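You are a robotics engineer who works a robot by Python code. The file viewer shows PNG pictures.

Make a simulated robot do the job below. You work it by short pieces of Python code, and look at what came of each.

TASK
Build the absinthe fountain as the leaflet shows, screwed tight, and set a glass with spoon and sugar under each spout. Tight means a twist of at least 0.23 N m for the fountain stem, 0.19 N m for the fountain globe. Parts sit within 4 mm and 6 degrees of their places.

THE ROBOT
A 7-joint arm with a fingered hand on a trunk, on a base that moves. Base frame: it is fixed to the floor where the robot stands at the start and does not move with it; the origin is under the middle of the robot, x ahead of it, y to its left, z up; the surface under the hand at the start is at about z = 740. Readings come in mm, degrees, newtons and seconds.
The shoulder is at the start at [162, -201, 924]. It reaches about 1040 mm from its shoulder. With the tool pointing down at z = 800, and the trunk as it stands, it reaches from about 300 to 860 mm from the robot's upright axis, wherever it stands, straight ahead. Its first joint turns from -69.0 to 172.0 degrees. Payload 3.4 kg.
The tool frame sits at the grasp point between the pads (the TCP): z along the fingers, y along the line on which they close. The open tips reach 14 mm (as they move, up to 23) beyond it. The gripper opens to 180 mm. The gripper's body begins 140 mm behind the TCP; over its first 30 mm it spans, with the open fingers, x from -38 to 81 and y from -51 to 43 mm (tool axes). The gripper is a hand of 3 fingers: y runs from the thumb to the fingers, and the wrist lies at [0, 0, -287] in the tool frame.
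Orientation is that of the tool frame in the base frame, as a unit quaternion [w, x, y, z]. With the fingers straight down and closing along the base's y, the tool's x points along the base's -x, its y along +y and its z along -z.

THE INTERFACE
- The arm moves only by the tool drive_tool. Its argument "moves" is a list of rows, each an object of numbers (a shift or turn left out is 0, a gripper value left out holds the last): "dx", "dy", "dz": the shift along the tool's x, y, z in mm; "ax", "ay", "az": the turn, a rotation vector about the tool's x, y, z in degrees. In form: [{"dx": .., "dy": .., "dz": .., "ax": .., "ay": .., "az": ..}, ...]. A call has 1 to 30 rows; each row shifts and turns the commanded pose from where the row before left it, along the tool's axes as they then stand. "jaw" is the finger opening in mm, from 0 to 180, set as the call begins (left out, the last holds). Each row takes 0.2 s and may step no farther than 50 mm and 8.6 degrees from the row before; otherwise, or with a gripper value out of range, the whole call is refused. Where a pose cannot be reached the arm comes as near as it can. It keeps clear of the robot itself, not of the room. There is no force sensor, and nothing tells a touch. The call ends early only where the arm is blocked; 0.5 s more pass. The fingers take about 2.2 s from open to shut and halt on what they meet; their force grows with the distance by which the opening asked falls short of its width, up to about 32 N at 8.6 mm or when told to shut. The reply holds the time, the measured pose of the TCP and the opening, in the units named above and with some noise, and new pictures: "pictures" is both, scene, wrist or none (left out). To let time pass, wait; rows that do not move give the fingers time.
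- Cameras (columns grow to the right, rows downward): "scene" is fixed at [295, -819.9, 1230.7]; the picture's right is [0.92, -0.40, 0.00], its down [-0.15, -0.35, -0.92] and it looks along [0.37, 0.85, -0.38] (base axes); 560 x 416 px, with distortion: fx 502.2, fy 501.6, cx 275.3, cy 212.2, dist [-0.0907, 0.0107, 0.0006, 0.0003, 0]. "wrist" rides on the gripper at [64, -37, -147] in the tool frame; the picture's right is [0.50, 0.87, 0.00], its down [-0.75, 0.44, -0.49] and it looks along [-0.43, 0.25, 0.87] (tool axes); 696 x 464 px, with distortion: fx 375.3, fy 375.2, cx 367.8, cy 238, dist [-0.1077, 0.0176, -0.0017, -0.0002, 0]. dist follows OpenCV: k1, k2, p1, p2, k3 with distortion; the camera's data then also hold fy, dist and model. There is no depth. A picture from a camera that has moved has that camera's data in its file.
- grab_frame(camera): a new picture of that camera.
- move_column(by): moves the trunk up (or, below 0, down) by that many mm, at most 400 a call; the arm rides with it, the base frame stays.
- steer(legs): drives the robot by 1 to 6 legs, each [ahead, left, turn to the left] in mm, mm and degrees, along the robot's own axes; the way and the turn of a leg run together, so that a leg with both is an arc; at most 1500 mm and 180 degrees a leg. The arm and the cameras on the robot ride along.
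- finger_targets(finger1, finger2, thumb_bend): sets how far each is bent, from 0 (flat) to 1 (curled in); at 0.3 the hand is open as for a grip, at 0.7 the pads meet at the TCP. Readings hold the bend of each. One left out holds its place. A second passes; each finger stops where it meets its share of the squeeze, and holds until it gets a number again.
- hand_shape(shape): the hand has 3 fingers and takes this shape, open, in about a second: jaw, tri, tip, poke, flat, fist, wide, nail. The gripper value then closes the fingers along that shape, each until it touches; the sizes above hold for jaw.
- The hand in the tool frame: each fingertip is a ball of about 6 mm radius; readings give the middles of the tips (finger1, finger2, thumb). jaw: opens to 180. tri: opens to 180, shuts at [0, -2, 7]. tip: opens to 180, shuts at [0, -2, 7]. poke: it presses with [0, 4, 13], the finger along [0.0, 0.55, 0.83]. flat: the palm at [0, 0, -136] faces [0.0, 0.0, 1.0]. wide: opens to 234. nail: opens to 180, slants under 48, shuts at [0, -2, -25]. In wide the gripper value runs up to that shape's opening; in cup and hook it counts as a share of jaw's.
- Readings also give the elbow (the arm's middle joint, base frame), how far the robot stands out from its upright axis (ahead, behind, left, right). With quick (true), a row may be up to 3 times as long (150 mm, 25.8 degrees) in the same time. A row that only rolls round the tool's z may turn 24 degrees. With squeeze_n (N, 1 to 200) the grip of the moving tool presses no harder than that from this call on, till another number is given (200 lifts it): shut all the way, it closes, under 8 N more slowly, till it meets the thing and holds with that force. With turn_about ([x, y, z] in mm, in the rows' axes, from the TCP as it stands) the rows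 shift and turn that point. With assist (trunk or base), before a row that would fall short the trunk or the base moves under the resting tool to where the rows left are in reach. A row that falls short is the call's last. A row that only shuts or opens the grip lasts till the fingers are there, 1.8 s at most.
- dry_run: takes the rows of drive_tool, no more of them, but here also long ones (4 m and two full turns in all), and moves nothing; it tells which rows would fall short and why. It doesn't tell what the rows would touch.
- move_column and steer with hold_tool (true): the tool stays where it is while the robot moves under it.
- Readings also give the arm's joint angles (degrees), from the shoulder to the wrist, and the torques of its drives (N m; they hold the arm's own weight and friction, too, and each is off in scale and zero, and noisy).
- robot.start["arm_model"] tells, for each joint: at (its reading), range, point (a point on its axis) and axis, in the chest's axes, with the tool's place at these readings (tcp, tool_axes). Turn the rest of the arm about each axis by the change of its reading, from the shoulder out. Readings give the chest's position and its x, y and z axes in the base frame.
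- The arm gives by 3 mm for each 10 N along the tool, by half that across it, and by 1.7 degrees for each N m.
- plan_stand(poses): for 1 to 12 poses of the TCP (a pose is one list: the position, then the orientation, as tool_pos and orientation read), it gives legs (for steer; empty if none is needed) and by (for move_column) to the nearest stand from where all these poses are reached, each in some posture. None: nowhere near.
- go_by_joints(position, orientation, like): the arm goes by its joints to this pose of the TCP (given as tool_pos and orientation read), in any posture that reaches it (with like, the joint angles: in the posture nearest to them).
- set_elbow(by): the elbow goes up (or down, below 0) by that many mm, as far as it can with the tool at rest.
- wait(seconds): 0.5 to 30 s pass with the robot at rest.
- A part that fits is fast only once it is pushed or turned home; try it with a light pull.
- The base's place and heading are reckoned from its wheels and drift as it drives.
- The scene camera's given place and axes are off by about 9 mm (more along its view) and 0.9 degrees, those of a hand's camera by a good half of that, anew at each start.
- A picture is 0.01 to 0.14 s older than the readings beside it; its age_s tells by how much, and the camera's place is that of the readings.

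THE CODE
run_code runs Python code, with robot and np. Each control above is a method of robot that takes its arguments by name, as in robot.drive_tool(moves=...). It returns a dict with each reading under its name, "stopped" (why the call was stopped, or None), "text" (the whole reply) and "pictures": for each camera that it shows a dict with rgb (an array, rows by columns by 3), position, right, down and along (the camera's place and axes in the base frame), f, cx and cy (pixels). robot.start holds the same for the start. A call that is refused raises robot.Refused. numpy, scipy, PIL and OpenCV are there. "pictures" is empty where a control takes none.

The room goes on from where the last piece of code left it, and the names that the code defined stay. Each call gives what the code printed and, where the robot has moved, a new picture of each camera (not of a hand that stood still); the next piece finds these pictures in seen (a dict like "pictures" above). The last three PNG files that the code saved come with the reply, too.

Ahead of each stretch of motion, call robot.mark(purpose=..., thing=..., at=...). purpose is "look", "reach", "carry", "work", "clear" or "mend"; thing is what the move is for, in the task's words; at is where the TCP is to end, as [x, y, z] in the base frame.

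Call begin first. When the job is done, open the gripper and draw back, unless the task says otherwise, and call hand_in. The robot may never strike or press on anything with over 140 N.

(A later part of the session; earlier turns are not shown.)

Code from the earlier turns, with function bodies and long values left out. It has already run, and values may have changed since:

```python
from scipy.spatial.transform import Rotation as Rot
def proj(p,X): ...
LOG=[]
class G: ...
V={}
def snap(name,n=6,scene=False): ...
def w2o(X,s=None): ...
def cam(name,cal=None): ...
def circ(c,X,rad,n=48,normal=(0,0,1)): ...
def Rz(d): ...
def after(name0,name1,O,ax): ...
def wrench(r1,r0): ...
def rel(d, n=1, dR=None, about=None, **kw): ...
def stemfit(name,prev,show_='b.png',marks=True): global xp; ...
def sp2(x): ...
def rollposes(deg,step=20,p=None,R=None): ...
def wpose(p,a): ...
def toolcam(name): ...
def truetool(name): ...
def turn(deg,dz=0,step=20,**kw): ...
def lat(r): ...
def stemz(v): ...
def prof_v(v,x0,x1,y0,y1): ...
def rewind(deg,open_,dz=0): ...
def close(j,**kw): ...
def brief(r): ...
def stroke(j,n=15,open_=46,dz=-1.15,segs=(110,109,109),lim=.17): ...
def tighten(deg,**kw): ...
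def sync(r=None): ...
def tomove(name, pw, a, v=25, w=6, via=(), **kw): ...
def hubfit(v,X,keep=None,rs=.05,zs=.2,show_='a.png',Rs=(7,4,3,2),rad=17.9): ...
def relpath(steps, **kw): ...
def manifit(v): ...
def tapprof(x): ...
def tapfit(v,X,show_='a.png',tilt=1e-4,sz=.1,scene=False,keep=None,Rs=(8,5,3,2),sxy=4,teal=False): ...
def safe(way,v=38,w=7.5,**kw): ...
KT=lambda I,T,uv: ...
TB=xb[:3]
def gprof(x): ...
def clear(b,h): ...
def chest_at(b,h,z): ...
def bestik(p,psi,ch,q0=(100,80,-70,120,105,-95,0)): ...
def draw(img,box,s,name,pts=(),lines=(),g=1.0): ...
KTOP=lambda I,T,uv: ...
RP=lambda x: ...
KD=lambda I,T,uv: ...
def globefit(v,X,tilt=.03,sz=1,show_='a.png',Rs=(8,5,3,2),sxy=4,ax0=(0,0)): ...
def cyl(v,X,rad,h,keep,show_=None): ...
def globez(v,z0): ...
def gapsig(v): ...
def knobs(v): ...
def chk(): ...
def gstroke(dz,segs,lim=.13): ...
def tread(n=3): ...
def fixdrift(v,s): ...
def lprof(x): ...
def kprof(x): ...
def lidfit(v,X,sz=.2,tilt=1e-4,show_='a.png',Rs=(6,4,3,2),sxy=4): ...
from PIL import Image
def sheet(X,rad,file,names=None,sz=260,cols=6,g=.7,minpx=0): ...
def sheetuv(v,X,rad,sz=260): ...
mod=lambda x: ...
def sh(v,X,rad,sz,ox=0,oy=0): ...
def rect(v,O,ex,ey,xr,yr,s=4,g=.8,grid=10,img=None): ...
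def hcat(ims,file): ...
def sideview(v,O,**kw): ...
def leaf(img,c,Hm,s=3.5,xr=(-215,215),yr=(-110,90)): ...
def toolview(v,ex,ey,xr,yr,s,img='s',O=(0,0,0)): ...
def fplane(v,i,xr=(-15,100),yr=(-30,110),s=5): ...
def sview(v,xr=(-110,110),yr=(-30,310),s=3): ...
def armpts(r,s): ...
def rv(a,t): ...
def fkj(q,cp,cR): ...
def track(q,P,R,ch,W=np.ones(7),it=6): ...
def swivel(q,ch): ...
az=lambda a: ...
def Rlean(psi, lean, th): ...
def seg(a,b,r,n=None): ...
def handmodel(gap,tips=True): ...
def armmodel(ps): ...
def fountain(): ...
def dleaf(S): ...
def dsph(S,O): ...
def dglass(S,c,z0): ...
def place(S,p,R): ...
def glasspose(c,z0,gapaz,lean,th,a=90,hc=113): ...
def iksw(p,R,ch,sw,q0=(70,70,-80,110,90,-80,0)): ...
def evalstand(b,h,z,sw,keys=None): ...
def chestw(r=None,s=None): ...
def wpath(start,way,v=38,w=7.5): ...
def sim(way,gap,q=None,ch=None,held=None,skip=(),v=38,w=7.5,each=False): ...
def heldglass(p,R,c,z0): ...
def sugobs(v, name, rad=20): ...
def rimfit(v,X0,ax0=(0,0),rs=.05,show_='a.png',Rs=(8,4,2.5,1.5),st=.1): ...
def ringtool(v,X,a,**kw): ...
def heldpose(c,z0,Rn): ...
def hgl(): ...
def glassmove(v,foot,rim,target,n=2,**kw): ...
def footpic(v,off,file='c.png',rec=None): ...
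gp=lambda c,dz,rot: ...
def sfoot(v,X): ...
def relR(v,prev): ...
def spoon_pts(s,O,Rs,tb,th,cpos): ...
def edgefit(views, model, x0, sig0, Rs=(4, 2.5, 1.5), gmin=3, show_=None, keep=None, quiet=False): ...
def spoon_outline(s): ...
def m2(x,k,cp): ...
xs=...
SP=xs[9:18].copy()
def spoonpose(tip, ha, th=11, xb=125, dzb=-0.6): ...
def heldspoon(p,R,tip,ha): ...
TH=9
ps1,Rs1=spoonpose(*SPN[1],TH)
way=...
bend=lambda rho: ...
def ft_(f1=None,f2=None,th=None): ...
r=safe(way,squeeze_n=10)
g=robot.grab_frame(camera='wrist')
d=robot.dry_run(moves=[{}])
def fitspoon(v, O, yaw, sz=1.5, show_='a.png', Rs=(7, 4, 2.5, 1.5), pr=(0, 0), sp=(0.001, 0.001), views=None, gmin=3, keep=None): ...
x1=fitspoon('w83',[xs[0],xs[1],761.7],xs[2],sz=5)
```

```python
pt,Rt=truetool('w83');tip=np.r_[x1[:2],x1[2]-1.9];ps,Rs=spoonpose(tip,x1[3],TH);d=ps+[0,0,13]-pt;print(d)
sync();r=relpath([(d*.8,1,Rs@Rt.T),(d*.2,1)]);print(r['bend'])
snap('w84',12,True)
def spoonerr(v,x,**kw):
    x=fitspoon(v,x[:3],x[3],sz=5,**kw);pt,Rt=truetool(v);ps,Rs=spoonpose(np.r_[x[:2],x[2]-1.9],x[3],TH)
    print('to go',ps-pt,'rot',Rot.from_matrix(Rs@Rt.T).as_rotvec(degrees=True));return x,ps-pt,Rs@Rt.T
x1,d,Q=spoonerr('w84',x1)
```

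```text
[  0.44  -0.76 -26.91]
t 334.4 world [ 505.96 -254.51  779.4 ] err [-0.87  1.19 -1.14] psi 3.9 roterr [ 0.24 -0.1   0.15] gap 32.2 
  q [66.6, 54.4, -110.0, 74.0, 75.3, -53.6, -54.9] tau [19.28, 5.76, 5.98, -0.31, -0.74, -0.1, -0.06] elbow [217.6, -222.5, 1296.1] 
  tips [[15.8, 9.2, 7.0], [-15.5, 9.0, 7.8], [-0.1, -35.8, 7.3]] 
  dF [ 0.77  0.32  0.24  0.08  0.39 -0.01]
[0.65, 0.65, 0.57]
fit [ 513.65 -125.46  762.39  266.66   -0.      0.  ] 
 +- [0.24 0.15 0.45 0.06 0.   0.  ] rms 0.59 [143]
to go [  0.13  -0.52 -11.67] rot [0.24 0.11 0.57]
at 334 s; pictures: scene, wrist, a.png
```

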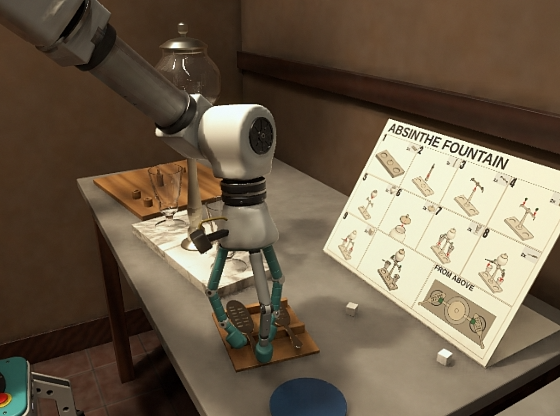

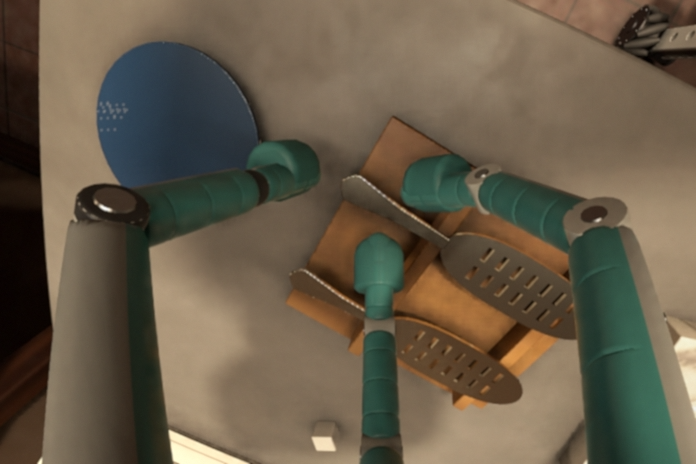

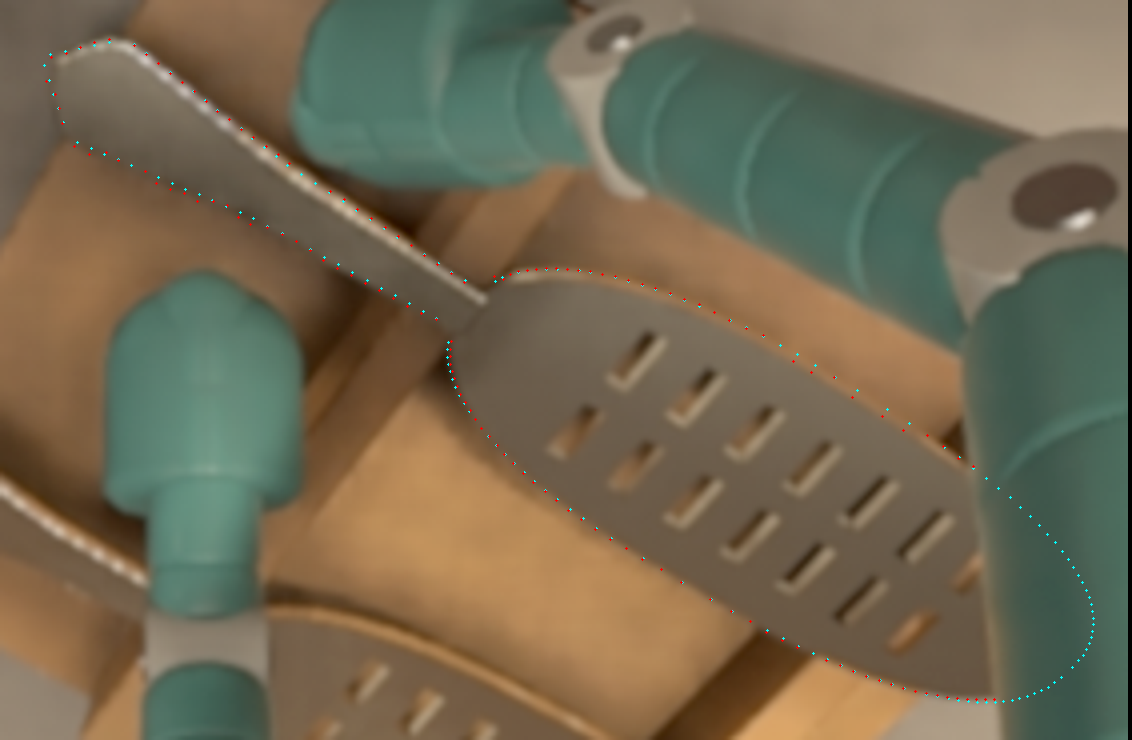

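```python
r=relpath([([.3,-.6,-9],1,Q),([0,0,-3.3],1)])
snap('w85',12,True)
x1,d,Q=spoonerr('w85',x1)
def ballpts(v):
    p,R=truetool(v);return np.array(V[v][2]['fingertips'])@R.T+p
def showgrip(v,file='b.png'):
    c=cam(v);B=ballpts(v);a=draw(c['rgb'],(270,130,480,290),5,None,lines=[circ(c,b,6,normal=b-c['position']) for b in B],g=.7)
    c=cam('s_'+v);u=proj(c,B.mean(0))[0].astype(int);b=draw(c['rgb'],(u[0]-30,u[1]-45,u[0]+30,u[1]+22),12,None,g=.7);hcat([a,b],file)
showgrip('w85');print((ballpts('w85')-x1[:3])@Rz(x1[3]))
```

```text
t 335.2 world [ 506.5  -253.89  766.69] err [-0.63  2.41 -1.55] psi 3.0 roterr [ 0.39 -0.07 -0.16] gap 32.2 
  q [65.5, 52.6, -110.9, 71.3, 76.3, -51.6, -56.5] tau [18.66, 5.32, 5.37, -0.85, -0.66, 0.01, -0.04] elbow [224.6, -216.4, 1290.7] 
  tips [[15.8, 9.2, 7.0], [-15.5, 9.0, 7.8], [-0.1, -35.8, 7.3]] 
  dF [-2.72  1.32  3.84 -0.17 -0.63  0.12]
fit [ 514.54 -125.46  762.98  266.66   -0.      0.  ] 
 +- [0.23 0.13 0.4  0.06 0.   0.  ] rms 0.57 [142]
to go [ 0.47 -1.13  1.63] rot [ 0.15 -0.09 -0.31]
[[120.8  -16.39  -4.64]
 [120.96  14.91  -5.44]
 [165.19  -0.24   2.2 ]]
at 335 s; pictures: scene, wrist, a.png, b.png
```

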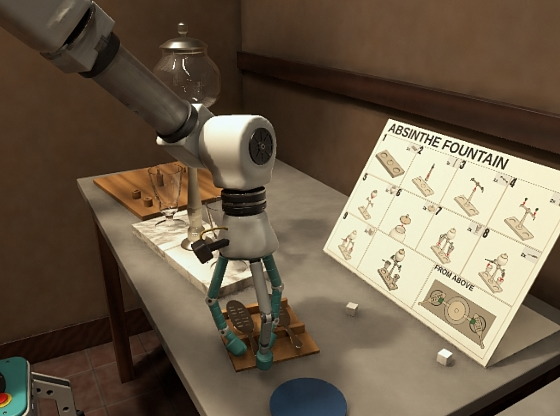

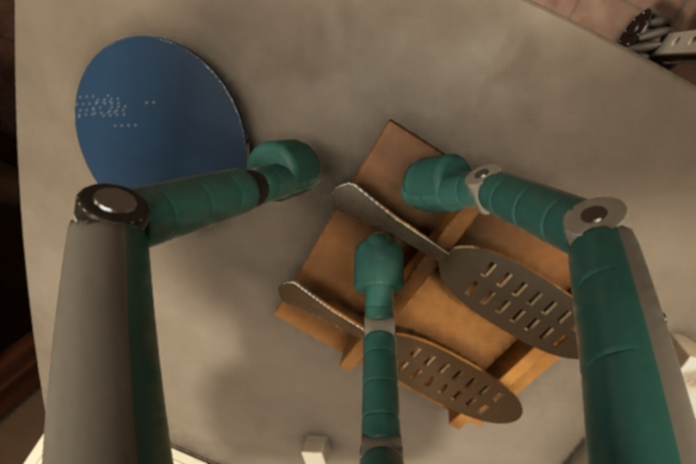

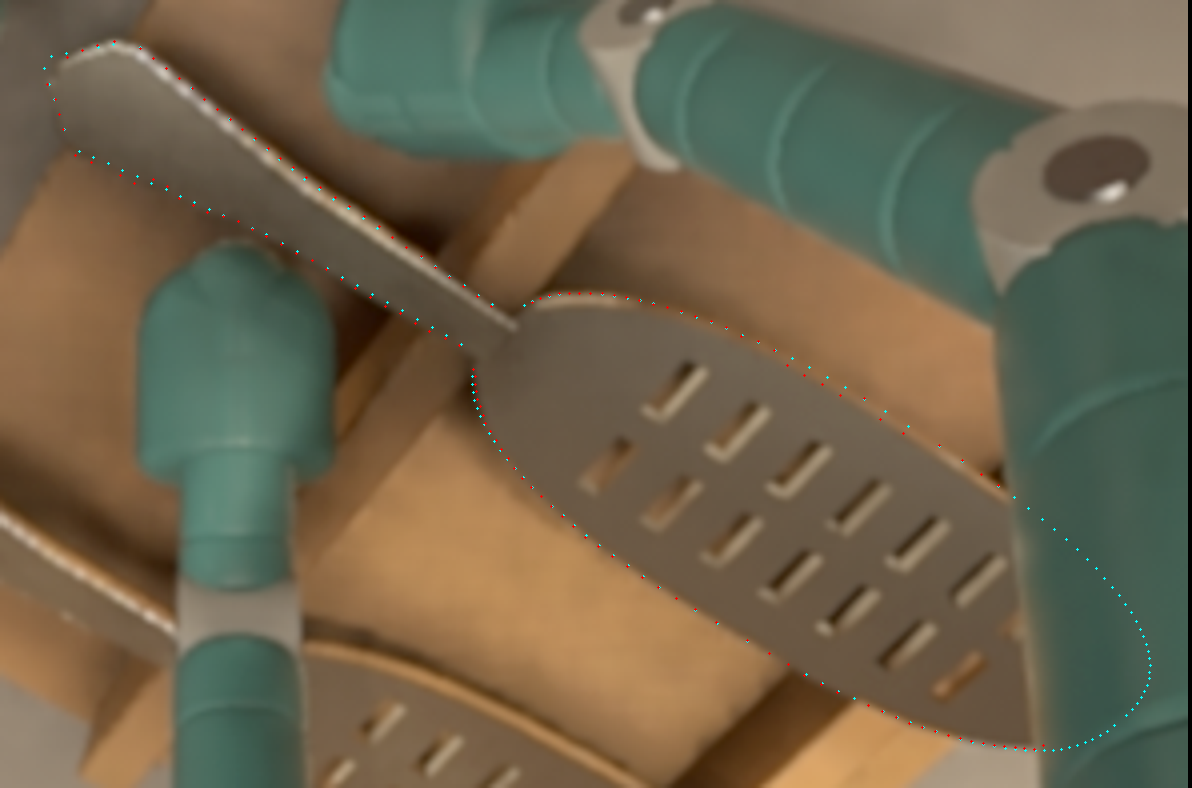

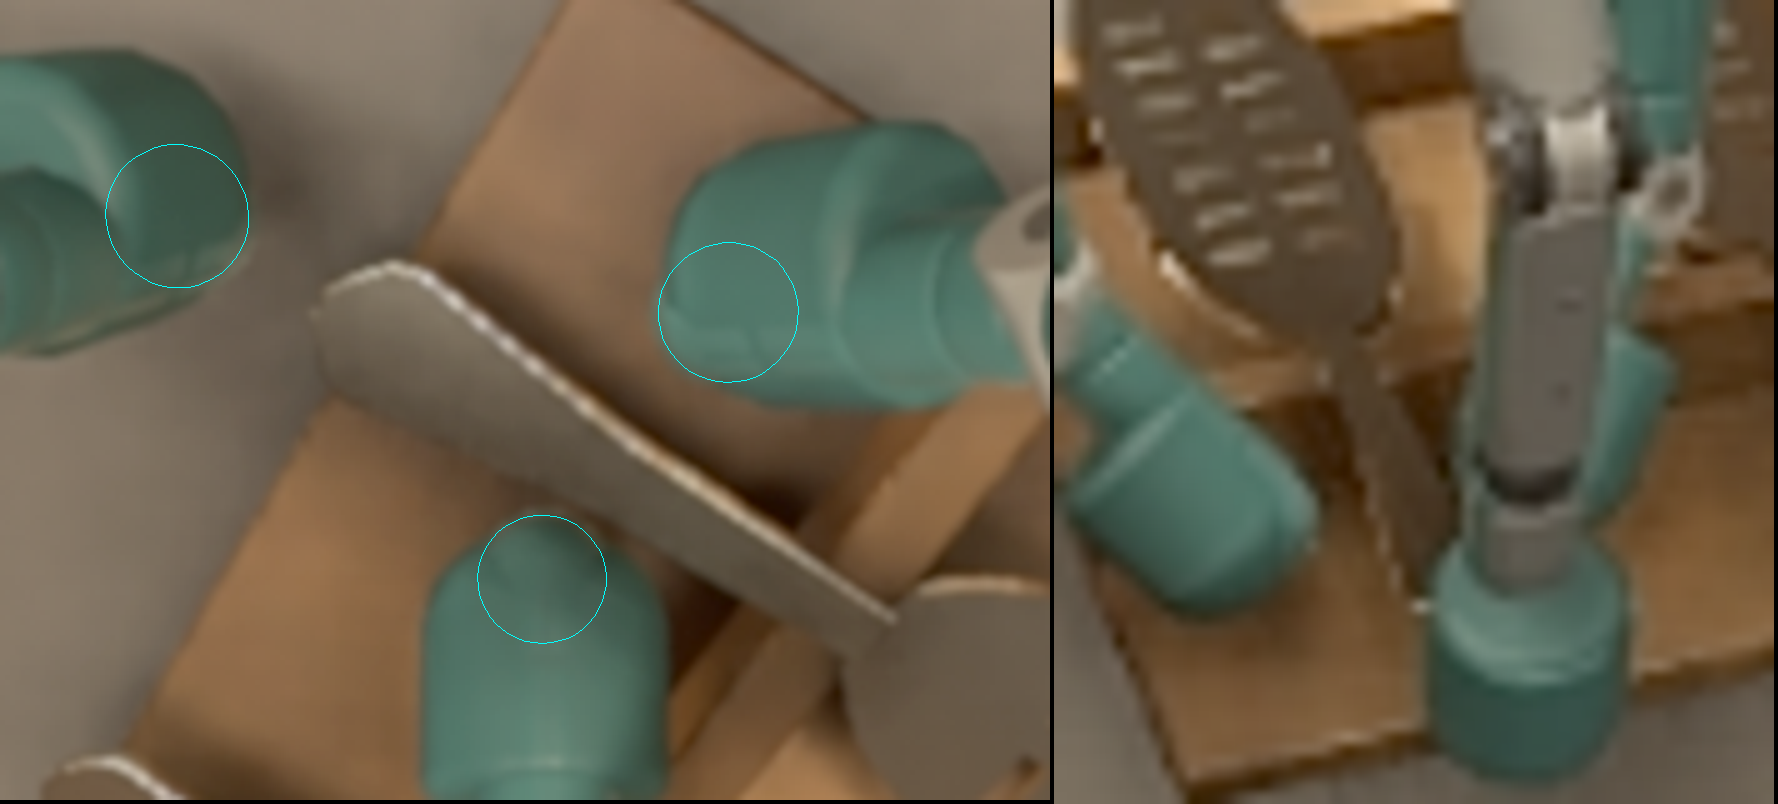

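```python
def slot_pts(sl):
    x0,pit,hw,y0,y1=sl;P=[];N=[]
    for i in range(7):
        for sg in (1,-1):
            for u in (.25,.5,.75):
                for s in (1,-1): P.append([x0+pit*i+s*hw,sg*(y0+(y1-y0)*u)]);N.append([s,0])
            P+=[[x0+pit*i,sg*y0],[x0+pit*i,sg*y1]];N+=[[0,-sg],[0,sg]]
    return np.array(P,float),np.array(N,float)
def spoon_all(s,sl,O,Rs,tb,th,cp,slots=True):
    # O on the bottom face; silhouette: top edge on the far side, bottom edge on the near side
    P,N=spoon_pts(s,O,Rs,tb,th,cp)
    if not slots: return P,N
    q,n=slot_pts(sl);return np.vstack([P,O+np.c_[q,np.full(len(q),tb)]@Rs.T]),np.vstack([N,np.c_[n,np.zeros(len(n))]@Rs.T])
im=np.vstack([rect(v,[x[0],x[1],x[2]],az(x[3]),az(x[3]+90),(-5,160),(-22,22),s=9) for v,x in (('w83',[514.06,-125.17,761.96,266.22]),('w85',x1))])
Image.fromarray(im).save('a.png')
```

```text
at 335 s; pictures: a.png
```

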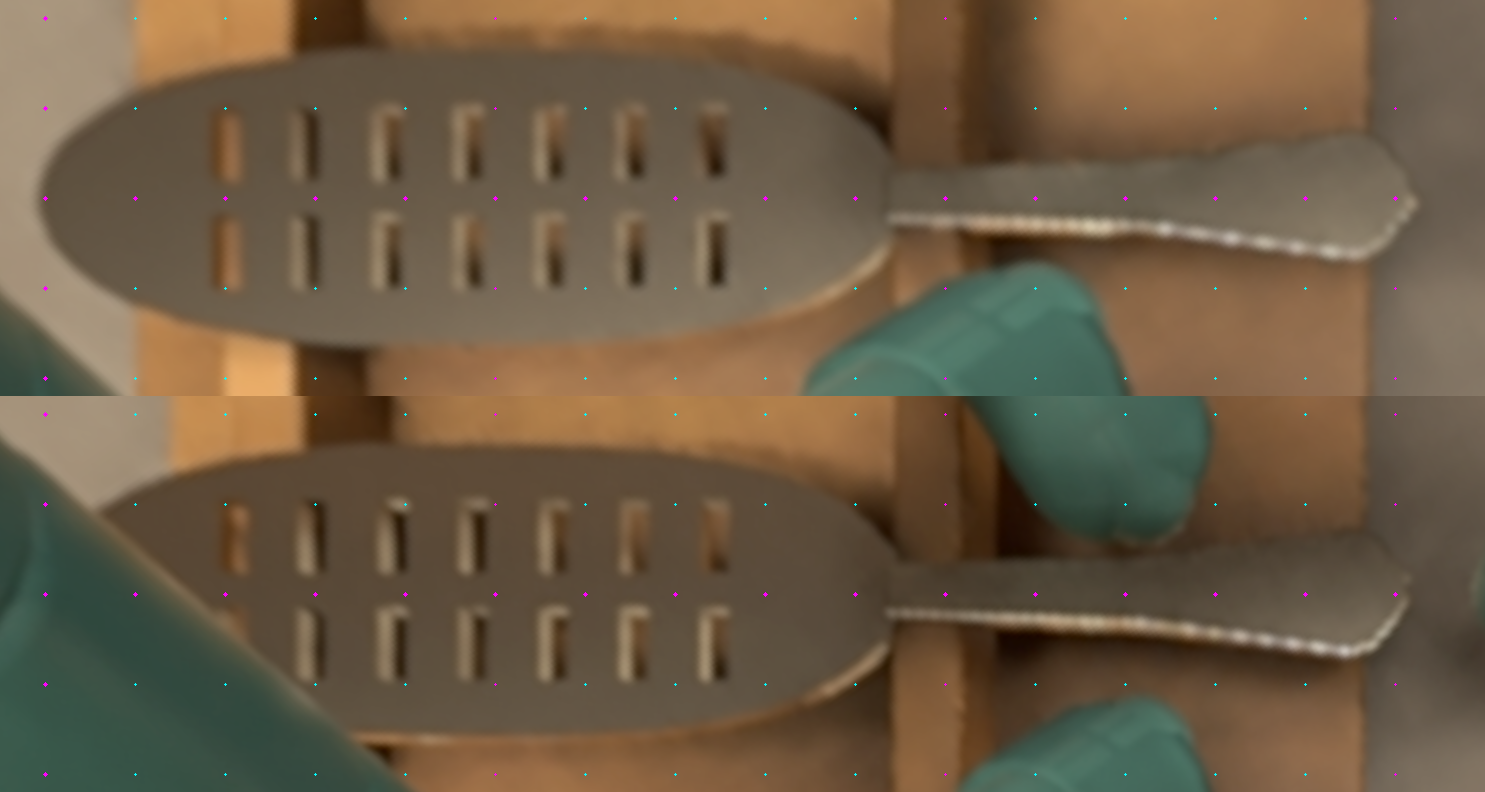

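```python
SL=np.array([20.3,9.0,1.55,2.0,10.0])
def fit2(v,x,sig=(8,8,4,4,1e-3,1e-3),Rs=(4,2.5,1.5),show_='a.png',views=None,keep=None,quiet=True,gmin=2.5):
    # x: tip on the bottom face, yaw, pitch (+ = handle end down), roll
    def m(x,k,cp): return spoon_all(SP2,SL,x[:3],Rz(x[3])@Rot.from_euler('yx',x[4:6],degrees=True).as_matrix(),TB,TB,cp)
    return edgefit([(u,1) for u in (views or [v])],m,np.array(x,float),np.array(sig,float),Rs=Rs,show_=show_,gmin=gmin,keep=keep,quiet=quiet)
def mcal(x,k,cp):
    i={'w83':0,'w81':0,'w84':3,'w85':6}[k[0]]
    return spoon_all(x[10:19],[x[19],9.0,x[20],x[21],x[22]],x[i:i+3],Rz(x[9]),x[23],x[23],cp)
xc=edgefit([('w83',1),('w84',1),('w85',1)],mcal,np.r_[514.06,-125.17,759.4,513.9,-125,759,514.9,-124.5,758.7,266.4,SP*[1,.98,1,1,.9,.92,1,.95,1],20.3,1.55,2,10,2],np.r_[[3]*9,2,1,.5,.2,2,.5,.5,1,.5,1,1,.3,.5,.5,.7],Rs=(2.5,1.5,1.2),gmin=2.5,show_='a.png')
SP2=xc[10:19].copy();SL=np.array([xc[19],9,*xc[20:23]]);TB=xc[23]
print((ballpts('w85')-xc[6:9])@Rz(xc[9]))
```

```text
fit [ 513.81 -125.07  760.69  514.81 -125.11  759.33  515.71 -125.04  760.08  266.47   94.93   16.78    2.41  123.41    2.89    3.95  146.03    6.66  152.74
   19.96    1.63    2.67    9.09    1.28] 
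 +- [0.12 0.26 0.41 0.13 0.24 0.4  0.13 0.24 0.4  0.04 0.29 0.08 0.03 1.47 0.13 0.15 0.3  0.09 0.3  0.17 0.02 0.11 0.09 0.31] rms 0.46 [288, 249, 249]
[[121.35 -17.14  -1.74]
 [121.4   14.16  -2.55]
 [165.68  -0.85   5.1 ]]
at 335 s; pictures: a.png
```

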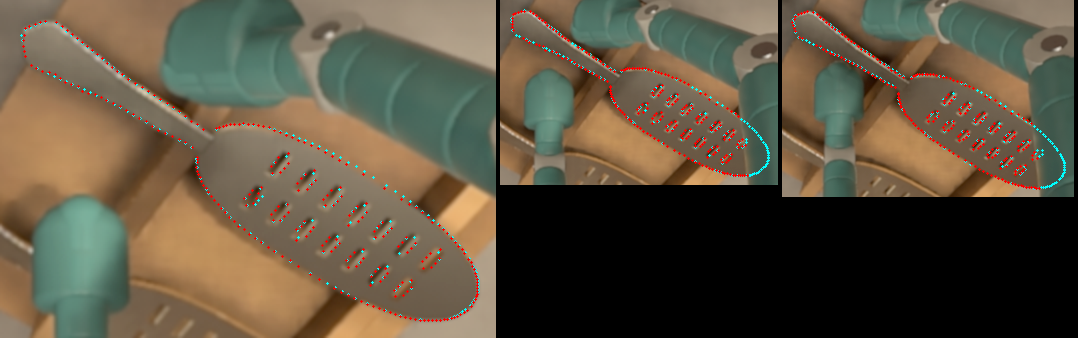

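```python
r=relpath([([1.3,0,.8],1)])
r=ft_(9.0,9.0,None)
snap('w86',12,True)
x=fit2('w86',np.r_[xc[6:10],0,0],sig=(8,8,4,4,3,3));print(x)
def sframe(x): return x[:3],Rz(x[3])@Rot.from_euler('yx',x[4:6],degrees=True).as_matrix()
def sreport(v,x):
    O,Rs=sframe(x);p,R=truetool(v);print('spoon',x.round(2),'\nballs in spoon',((ballpts(v)-O)@Rs).round(1).tolist(),'\nin tool',(R.T@(O-p)).round(1),(R.T@Rs[:,0]).round(4),(R.T@Rs[:,2]).round(4));return R.T@(O-p),R.T@Rs
sreport('w86',x);showgrip('w86');x86=x
```

```text
t 335.9 world [ 508.21 -256.37  768.15] err [-0.22 -0.06 -0.9 ] psi 3.1 roterr [ 0.32 -0.09 -0.11] gap 32.2 
  q [65.5, 52.4, -110.8, 70.7, 76.7, -51.8, -56.9] tau [20.0, 5.66, 6.17, -0.82, -0.53, -0.19, -0.09] elbow [225.4, -212.9, 1286.8] 
  tips [[15.8, 9.2, 7.0], [-15.5, 9.0, 7.8], [-0.1, -35.8, 7.3]] 
  dF [ 0.24  0.01 -3.59 -0.41 -0.3   0.  ]
t 337.2 q7 -57.0 tau7 -0.02 gap 26.5 rad [ 9.7 10.9 35.8] lat [ 0.2 -0.2 -0.1] tipz [7.  6.4 7.3] pos [510.0, -252.8, 768.4] 
  bend [0.69, 0.68, 0.57] fingers
[ 512.89 -128.38  760.81  267.38   -4.73    1.12]
spoon [ 512.89 -128.38  760.81  267.38   -4.73    1.12] 
balls in spoon [[124.0, -7.5, -10.4], [123.5, 10.1, -10.2], [164.8, 0.7, -7.7]] 
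in tool [  1.7 127.9 -12.9] [-0.01 -1.    0.08] [ 0.02 -0.08 -1.  ]
at 337 s; pictures: scene, wrist, a.png, b.png
```

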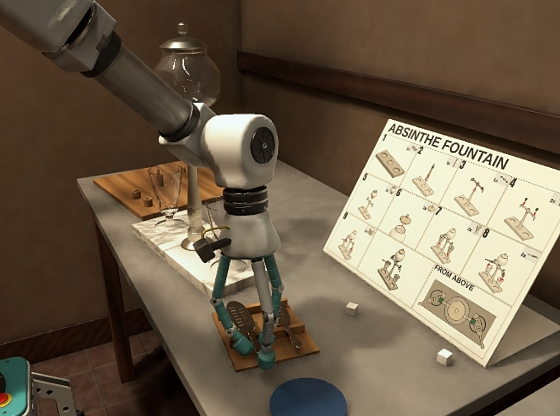

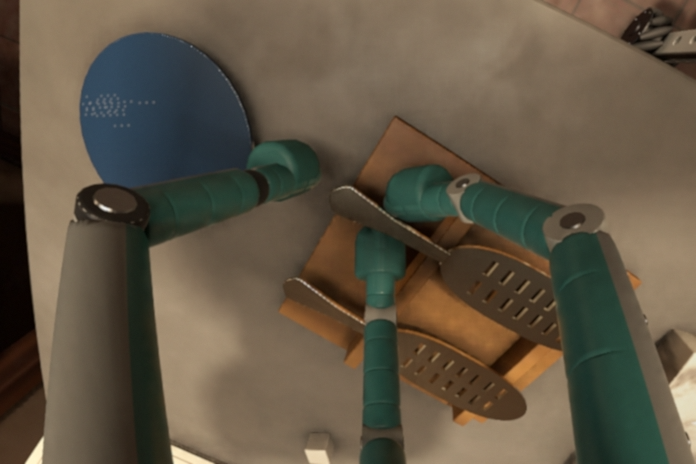

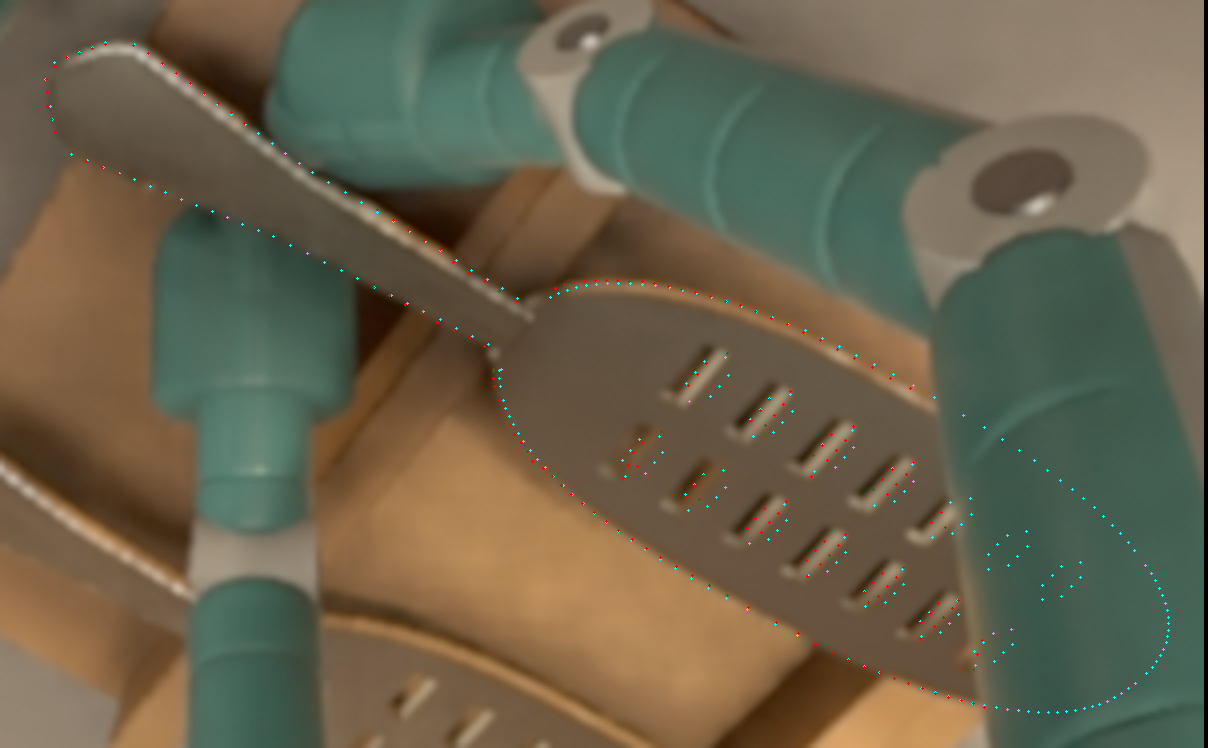

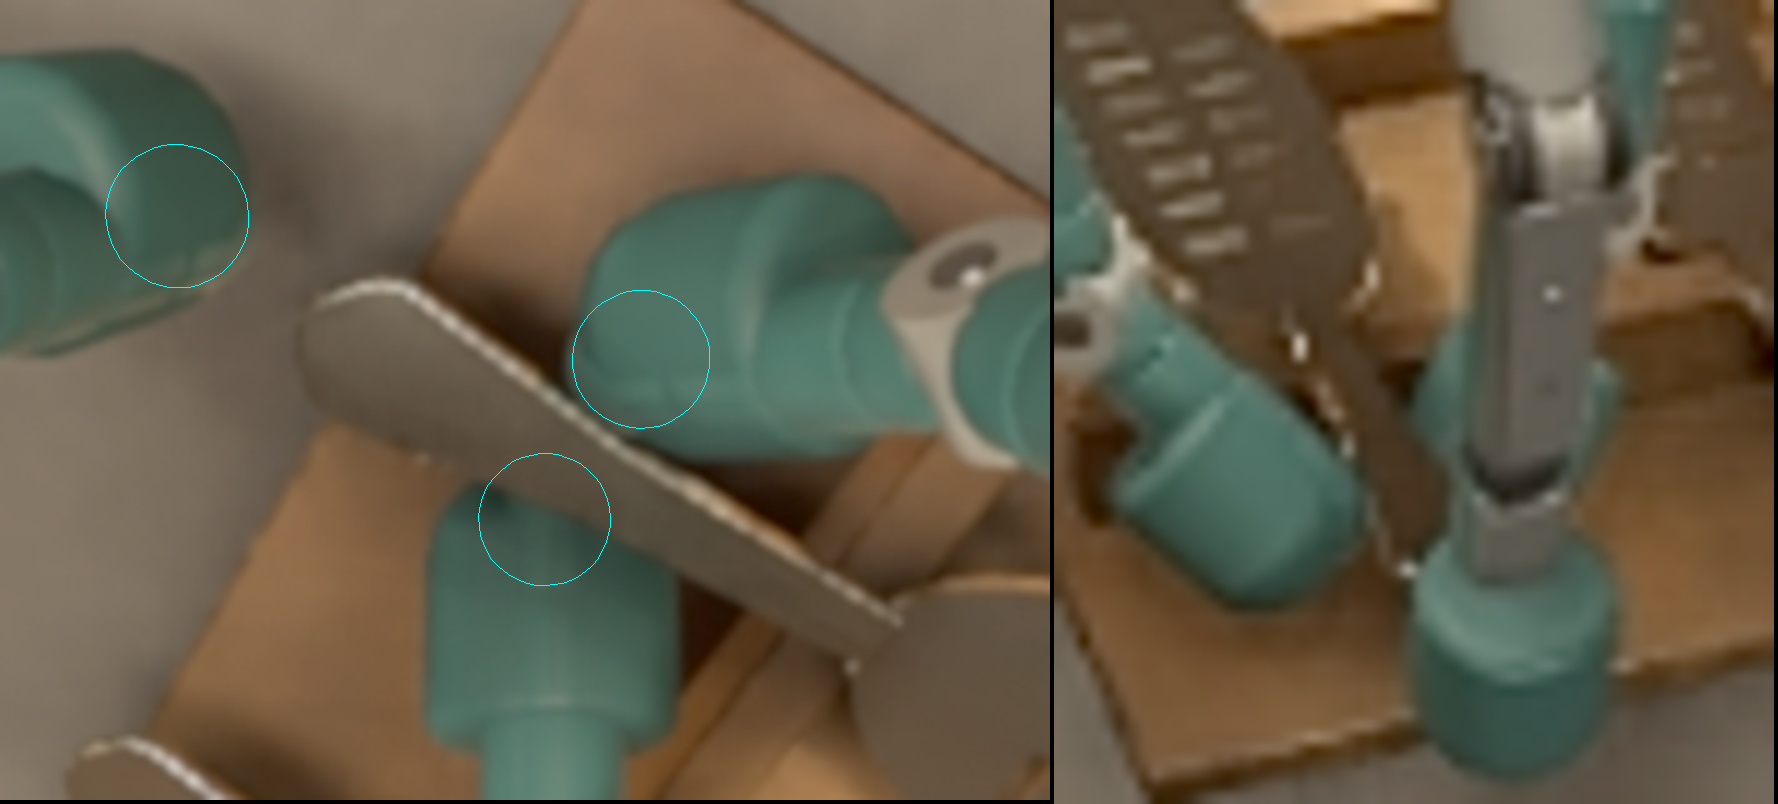

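```python
def fit3(views,x,sig=(8,8,4,4,3,5),Rs=(5,3,2,1.5),slots=False,show_='a.png',keep=None,gmin=2.5,quiet=False):
    def m(x,k,cp): return spoon_all(SP2,SL,x[:3],Rz(x[3])@Rot.from_euler('yx',x[4:6],degrees=True).as_matrix(),TB,TB,cp,slots)
    return edgefit([(u,1) for u in views],m,np.array(x,float),np.array(sig,float),Rs=Rs,show_=show_,gmin=gmin,keep=keep,quiet=quiet)
kp=lambda k,uv,P:(uv[:,0]<550) if k[0][0]=='w' else (uv[:,1]<338)
xa=fit3(['w85','s_w85'],np.r_[xc[6:10],0,0],keep=kp,show_=None)
xb=fit3(['w86','s_w86'],np.r_[xc[6:10],-1,0],keep=kp)
hcat([draw(V[v][0]['rgb'],(215,290,285,365),10,None,g=.7) for v in('s_w85','s_w86')],'b.png')
Image.fromarray(np.vstack([rect(v,[515.7,-125.04,761.4],az(266.47),az(356.47),(-5,165),(-25,25),s=8) for v in ('w85','w86')])).save('c.png')
sreport('w85',xa);sreport('w86',xb);
```

```text
fit [ 515.08 -125.27  760.77  266.51   -0.47   -0.43] 
 +- [0.14 0.13 0.24 0.12 0.29 0.59] rms 0.52 [127, 134]
fit [ 513.2  -128.26  760.86  267.78   -3.14    0.78] 
 +- [0.17 0.15 0.27 0.14 0.31 0.54] rms 0.46 [111, 96]
spoon [ 515.08 -125.27  760.77  266.51   -0.47   -0.43] 
balls in spoon [[121.0, -16.6, -3.5], [121.1, 14.7, -4.1], [165.4, -0.4, 3.1]] 
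in tool [ -1.8 128.2 -14.7] [ 0.01 -0.99  0.15] [-0.01 -0.15 -0.99]
spoon [ 513.2  -128.26  760.86  267.78   -3.14    0.78] 
balls in spoon [[124.3, -8.7, -7.0], [123.9, 8.9, -6.7], [165.0, -0.8, -3.2]] 
in tool [  1.4 128.  -13. ] [-0.01 -0.99  0.1 ] [ 0.02 -0.1  -0.99]
at 337 s; pictures: a.png, b.png, c.png
```

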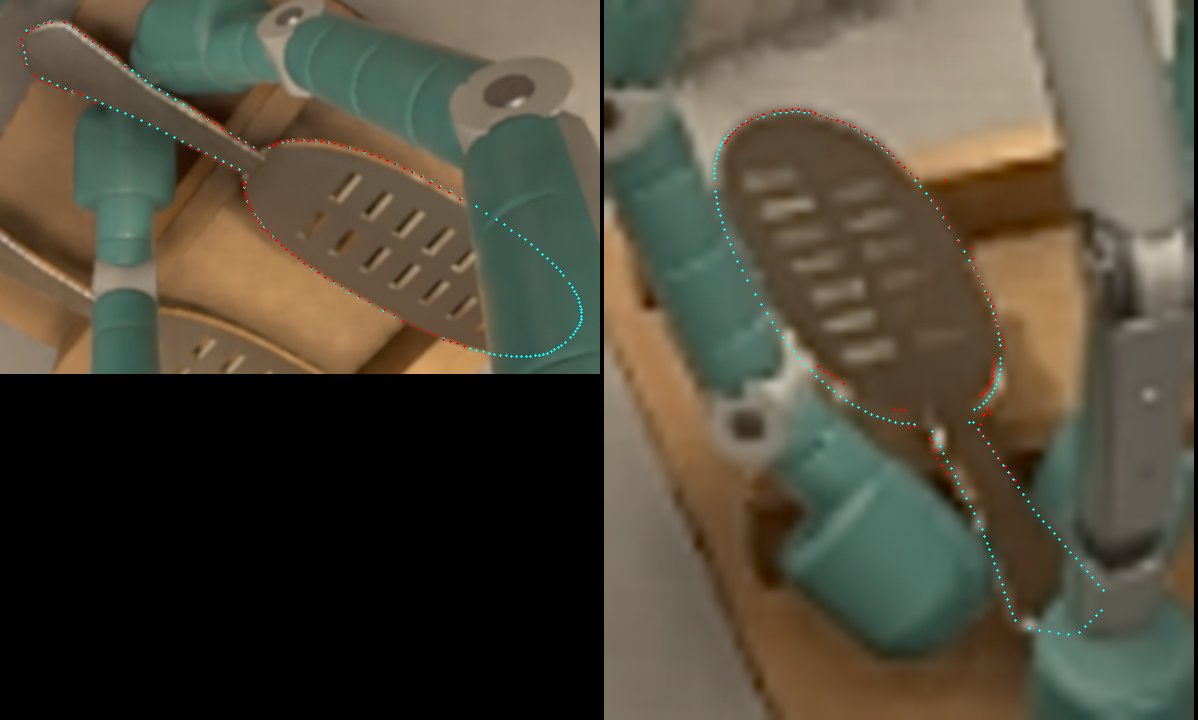

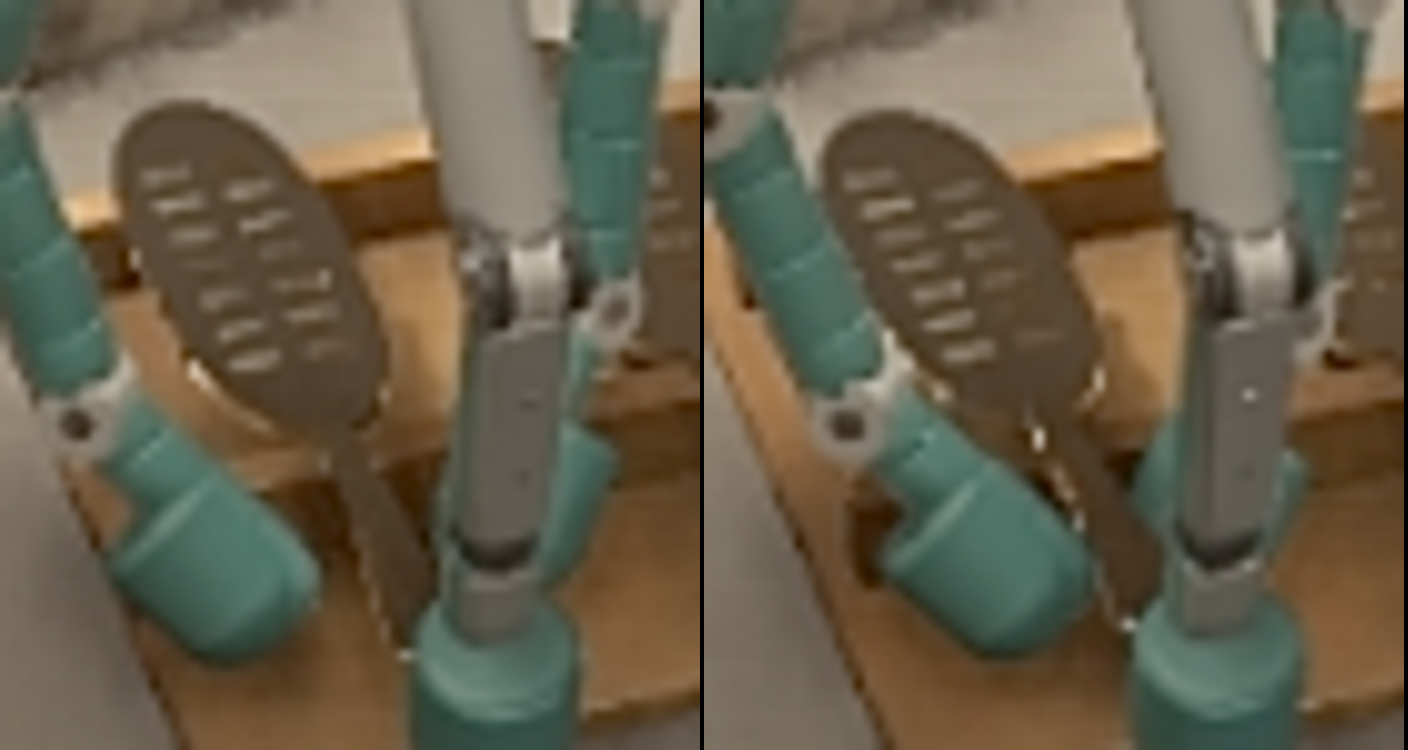

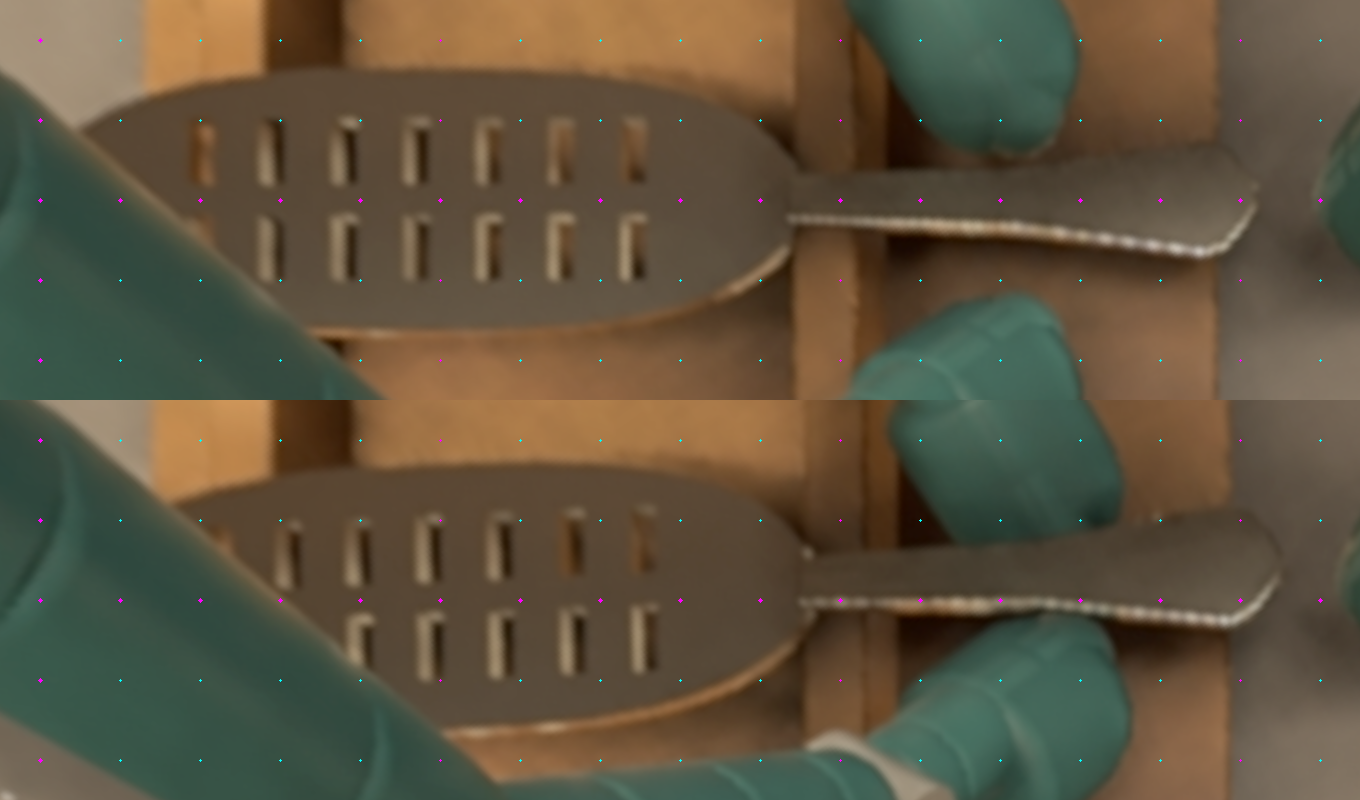

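```python
robot.mark(purpose='mend',thing='spoon',at=[float(x) for x in w2o(ps1+[0,0,3])])
r=ft_(17.5,17.5,None)
snap('w87',12,True)
xa=fit3(['w87','s_w87'],np.r_[514,-126.5,760.5,267,0,0],keep=kp,show_='a.png',sig=(8,8,4,4,.01,.01))
x87=fit2('w87',xa,Rs=(2.5,1.5,1.2),show_=None);sreport('w87',xa);sreport('w87',x87)
Image.fromarray(np.vstack([rect(v,[515.7,-125.04,761.4],az(266.47),az(356.47),(-5,165),(-25,25),s=8) for v in ('w85','w87')])).save('c.png')
print(V['w7'][2]['fingertips'])
hcat([np.clip(128+2*(V[a][0]['rgb'].astype(float)-V[b][0]['rgb']),0,255).astype(np.uint8)[130:300,290:470].repeat(4,0).repeat(4,1) for a,b in(('w33','w35'),('w58','w59'))],'b.png')
```

```text
t 338.2 q7 -57.0 tau7 -0.09 gap 32.4 rad [17.5 17.5 35.8] lat [ 0.1 -0.9 -0.1] tipz [6.3 8.  7.3] pos [510.0, -252.8, 768.5] 
  bend [0.65, 0.65, 0.57] fingers
fit [ 513.72 -128.    761.38  267.43    0.      0.  ] 
 +- [0.13 0.1  0.2  0.06 0.01 0.01] rms 0.49 [127, 119]
spoon [ 513.72 -128.    761.38  267.43    0.      0.  ] 
balls in spoon [[120.9, -15.2, -0.6], [120.7, 14.6, -2.4], [165.2, -0.3, 5.4]] 
in tool [  0.9 128.2 -13.4] [-0.01 -0.99  0.16] [ 0.   -0.16 -0.99]
spoon [ 513.92 -128.    760.77  267.44    0.      0.  ] 
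balls in spoon [[120.9, -15.4, -0.0], [120.8, 14.4, -1.8], [165.2, -0.6, 6.0]] 
in tool [  0.7 128.3 -12.8] [-0.01 -0.99  0.16] [ 0.   -0.16 -0.99]
[[-22.2, -34.4, -13.3], [36.3, 0.5, -8.9], [-0.6, 24.4, -6.9]]
at 338 s; pictures: scene, wrist, a.png, c.png, b.png
```

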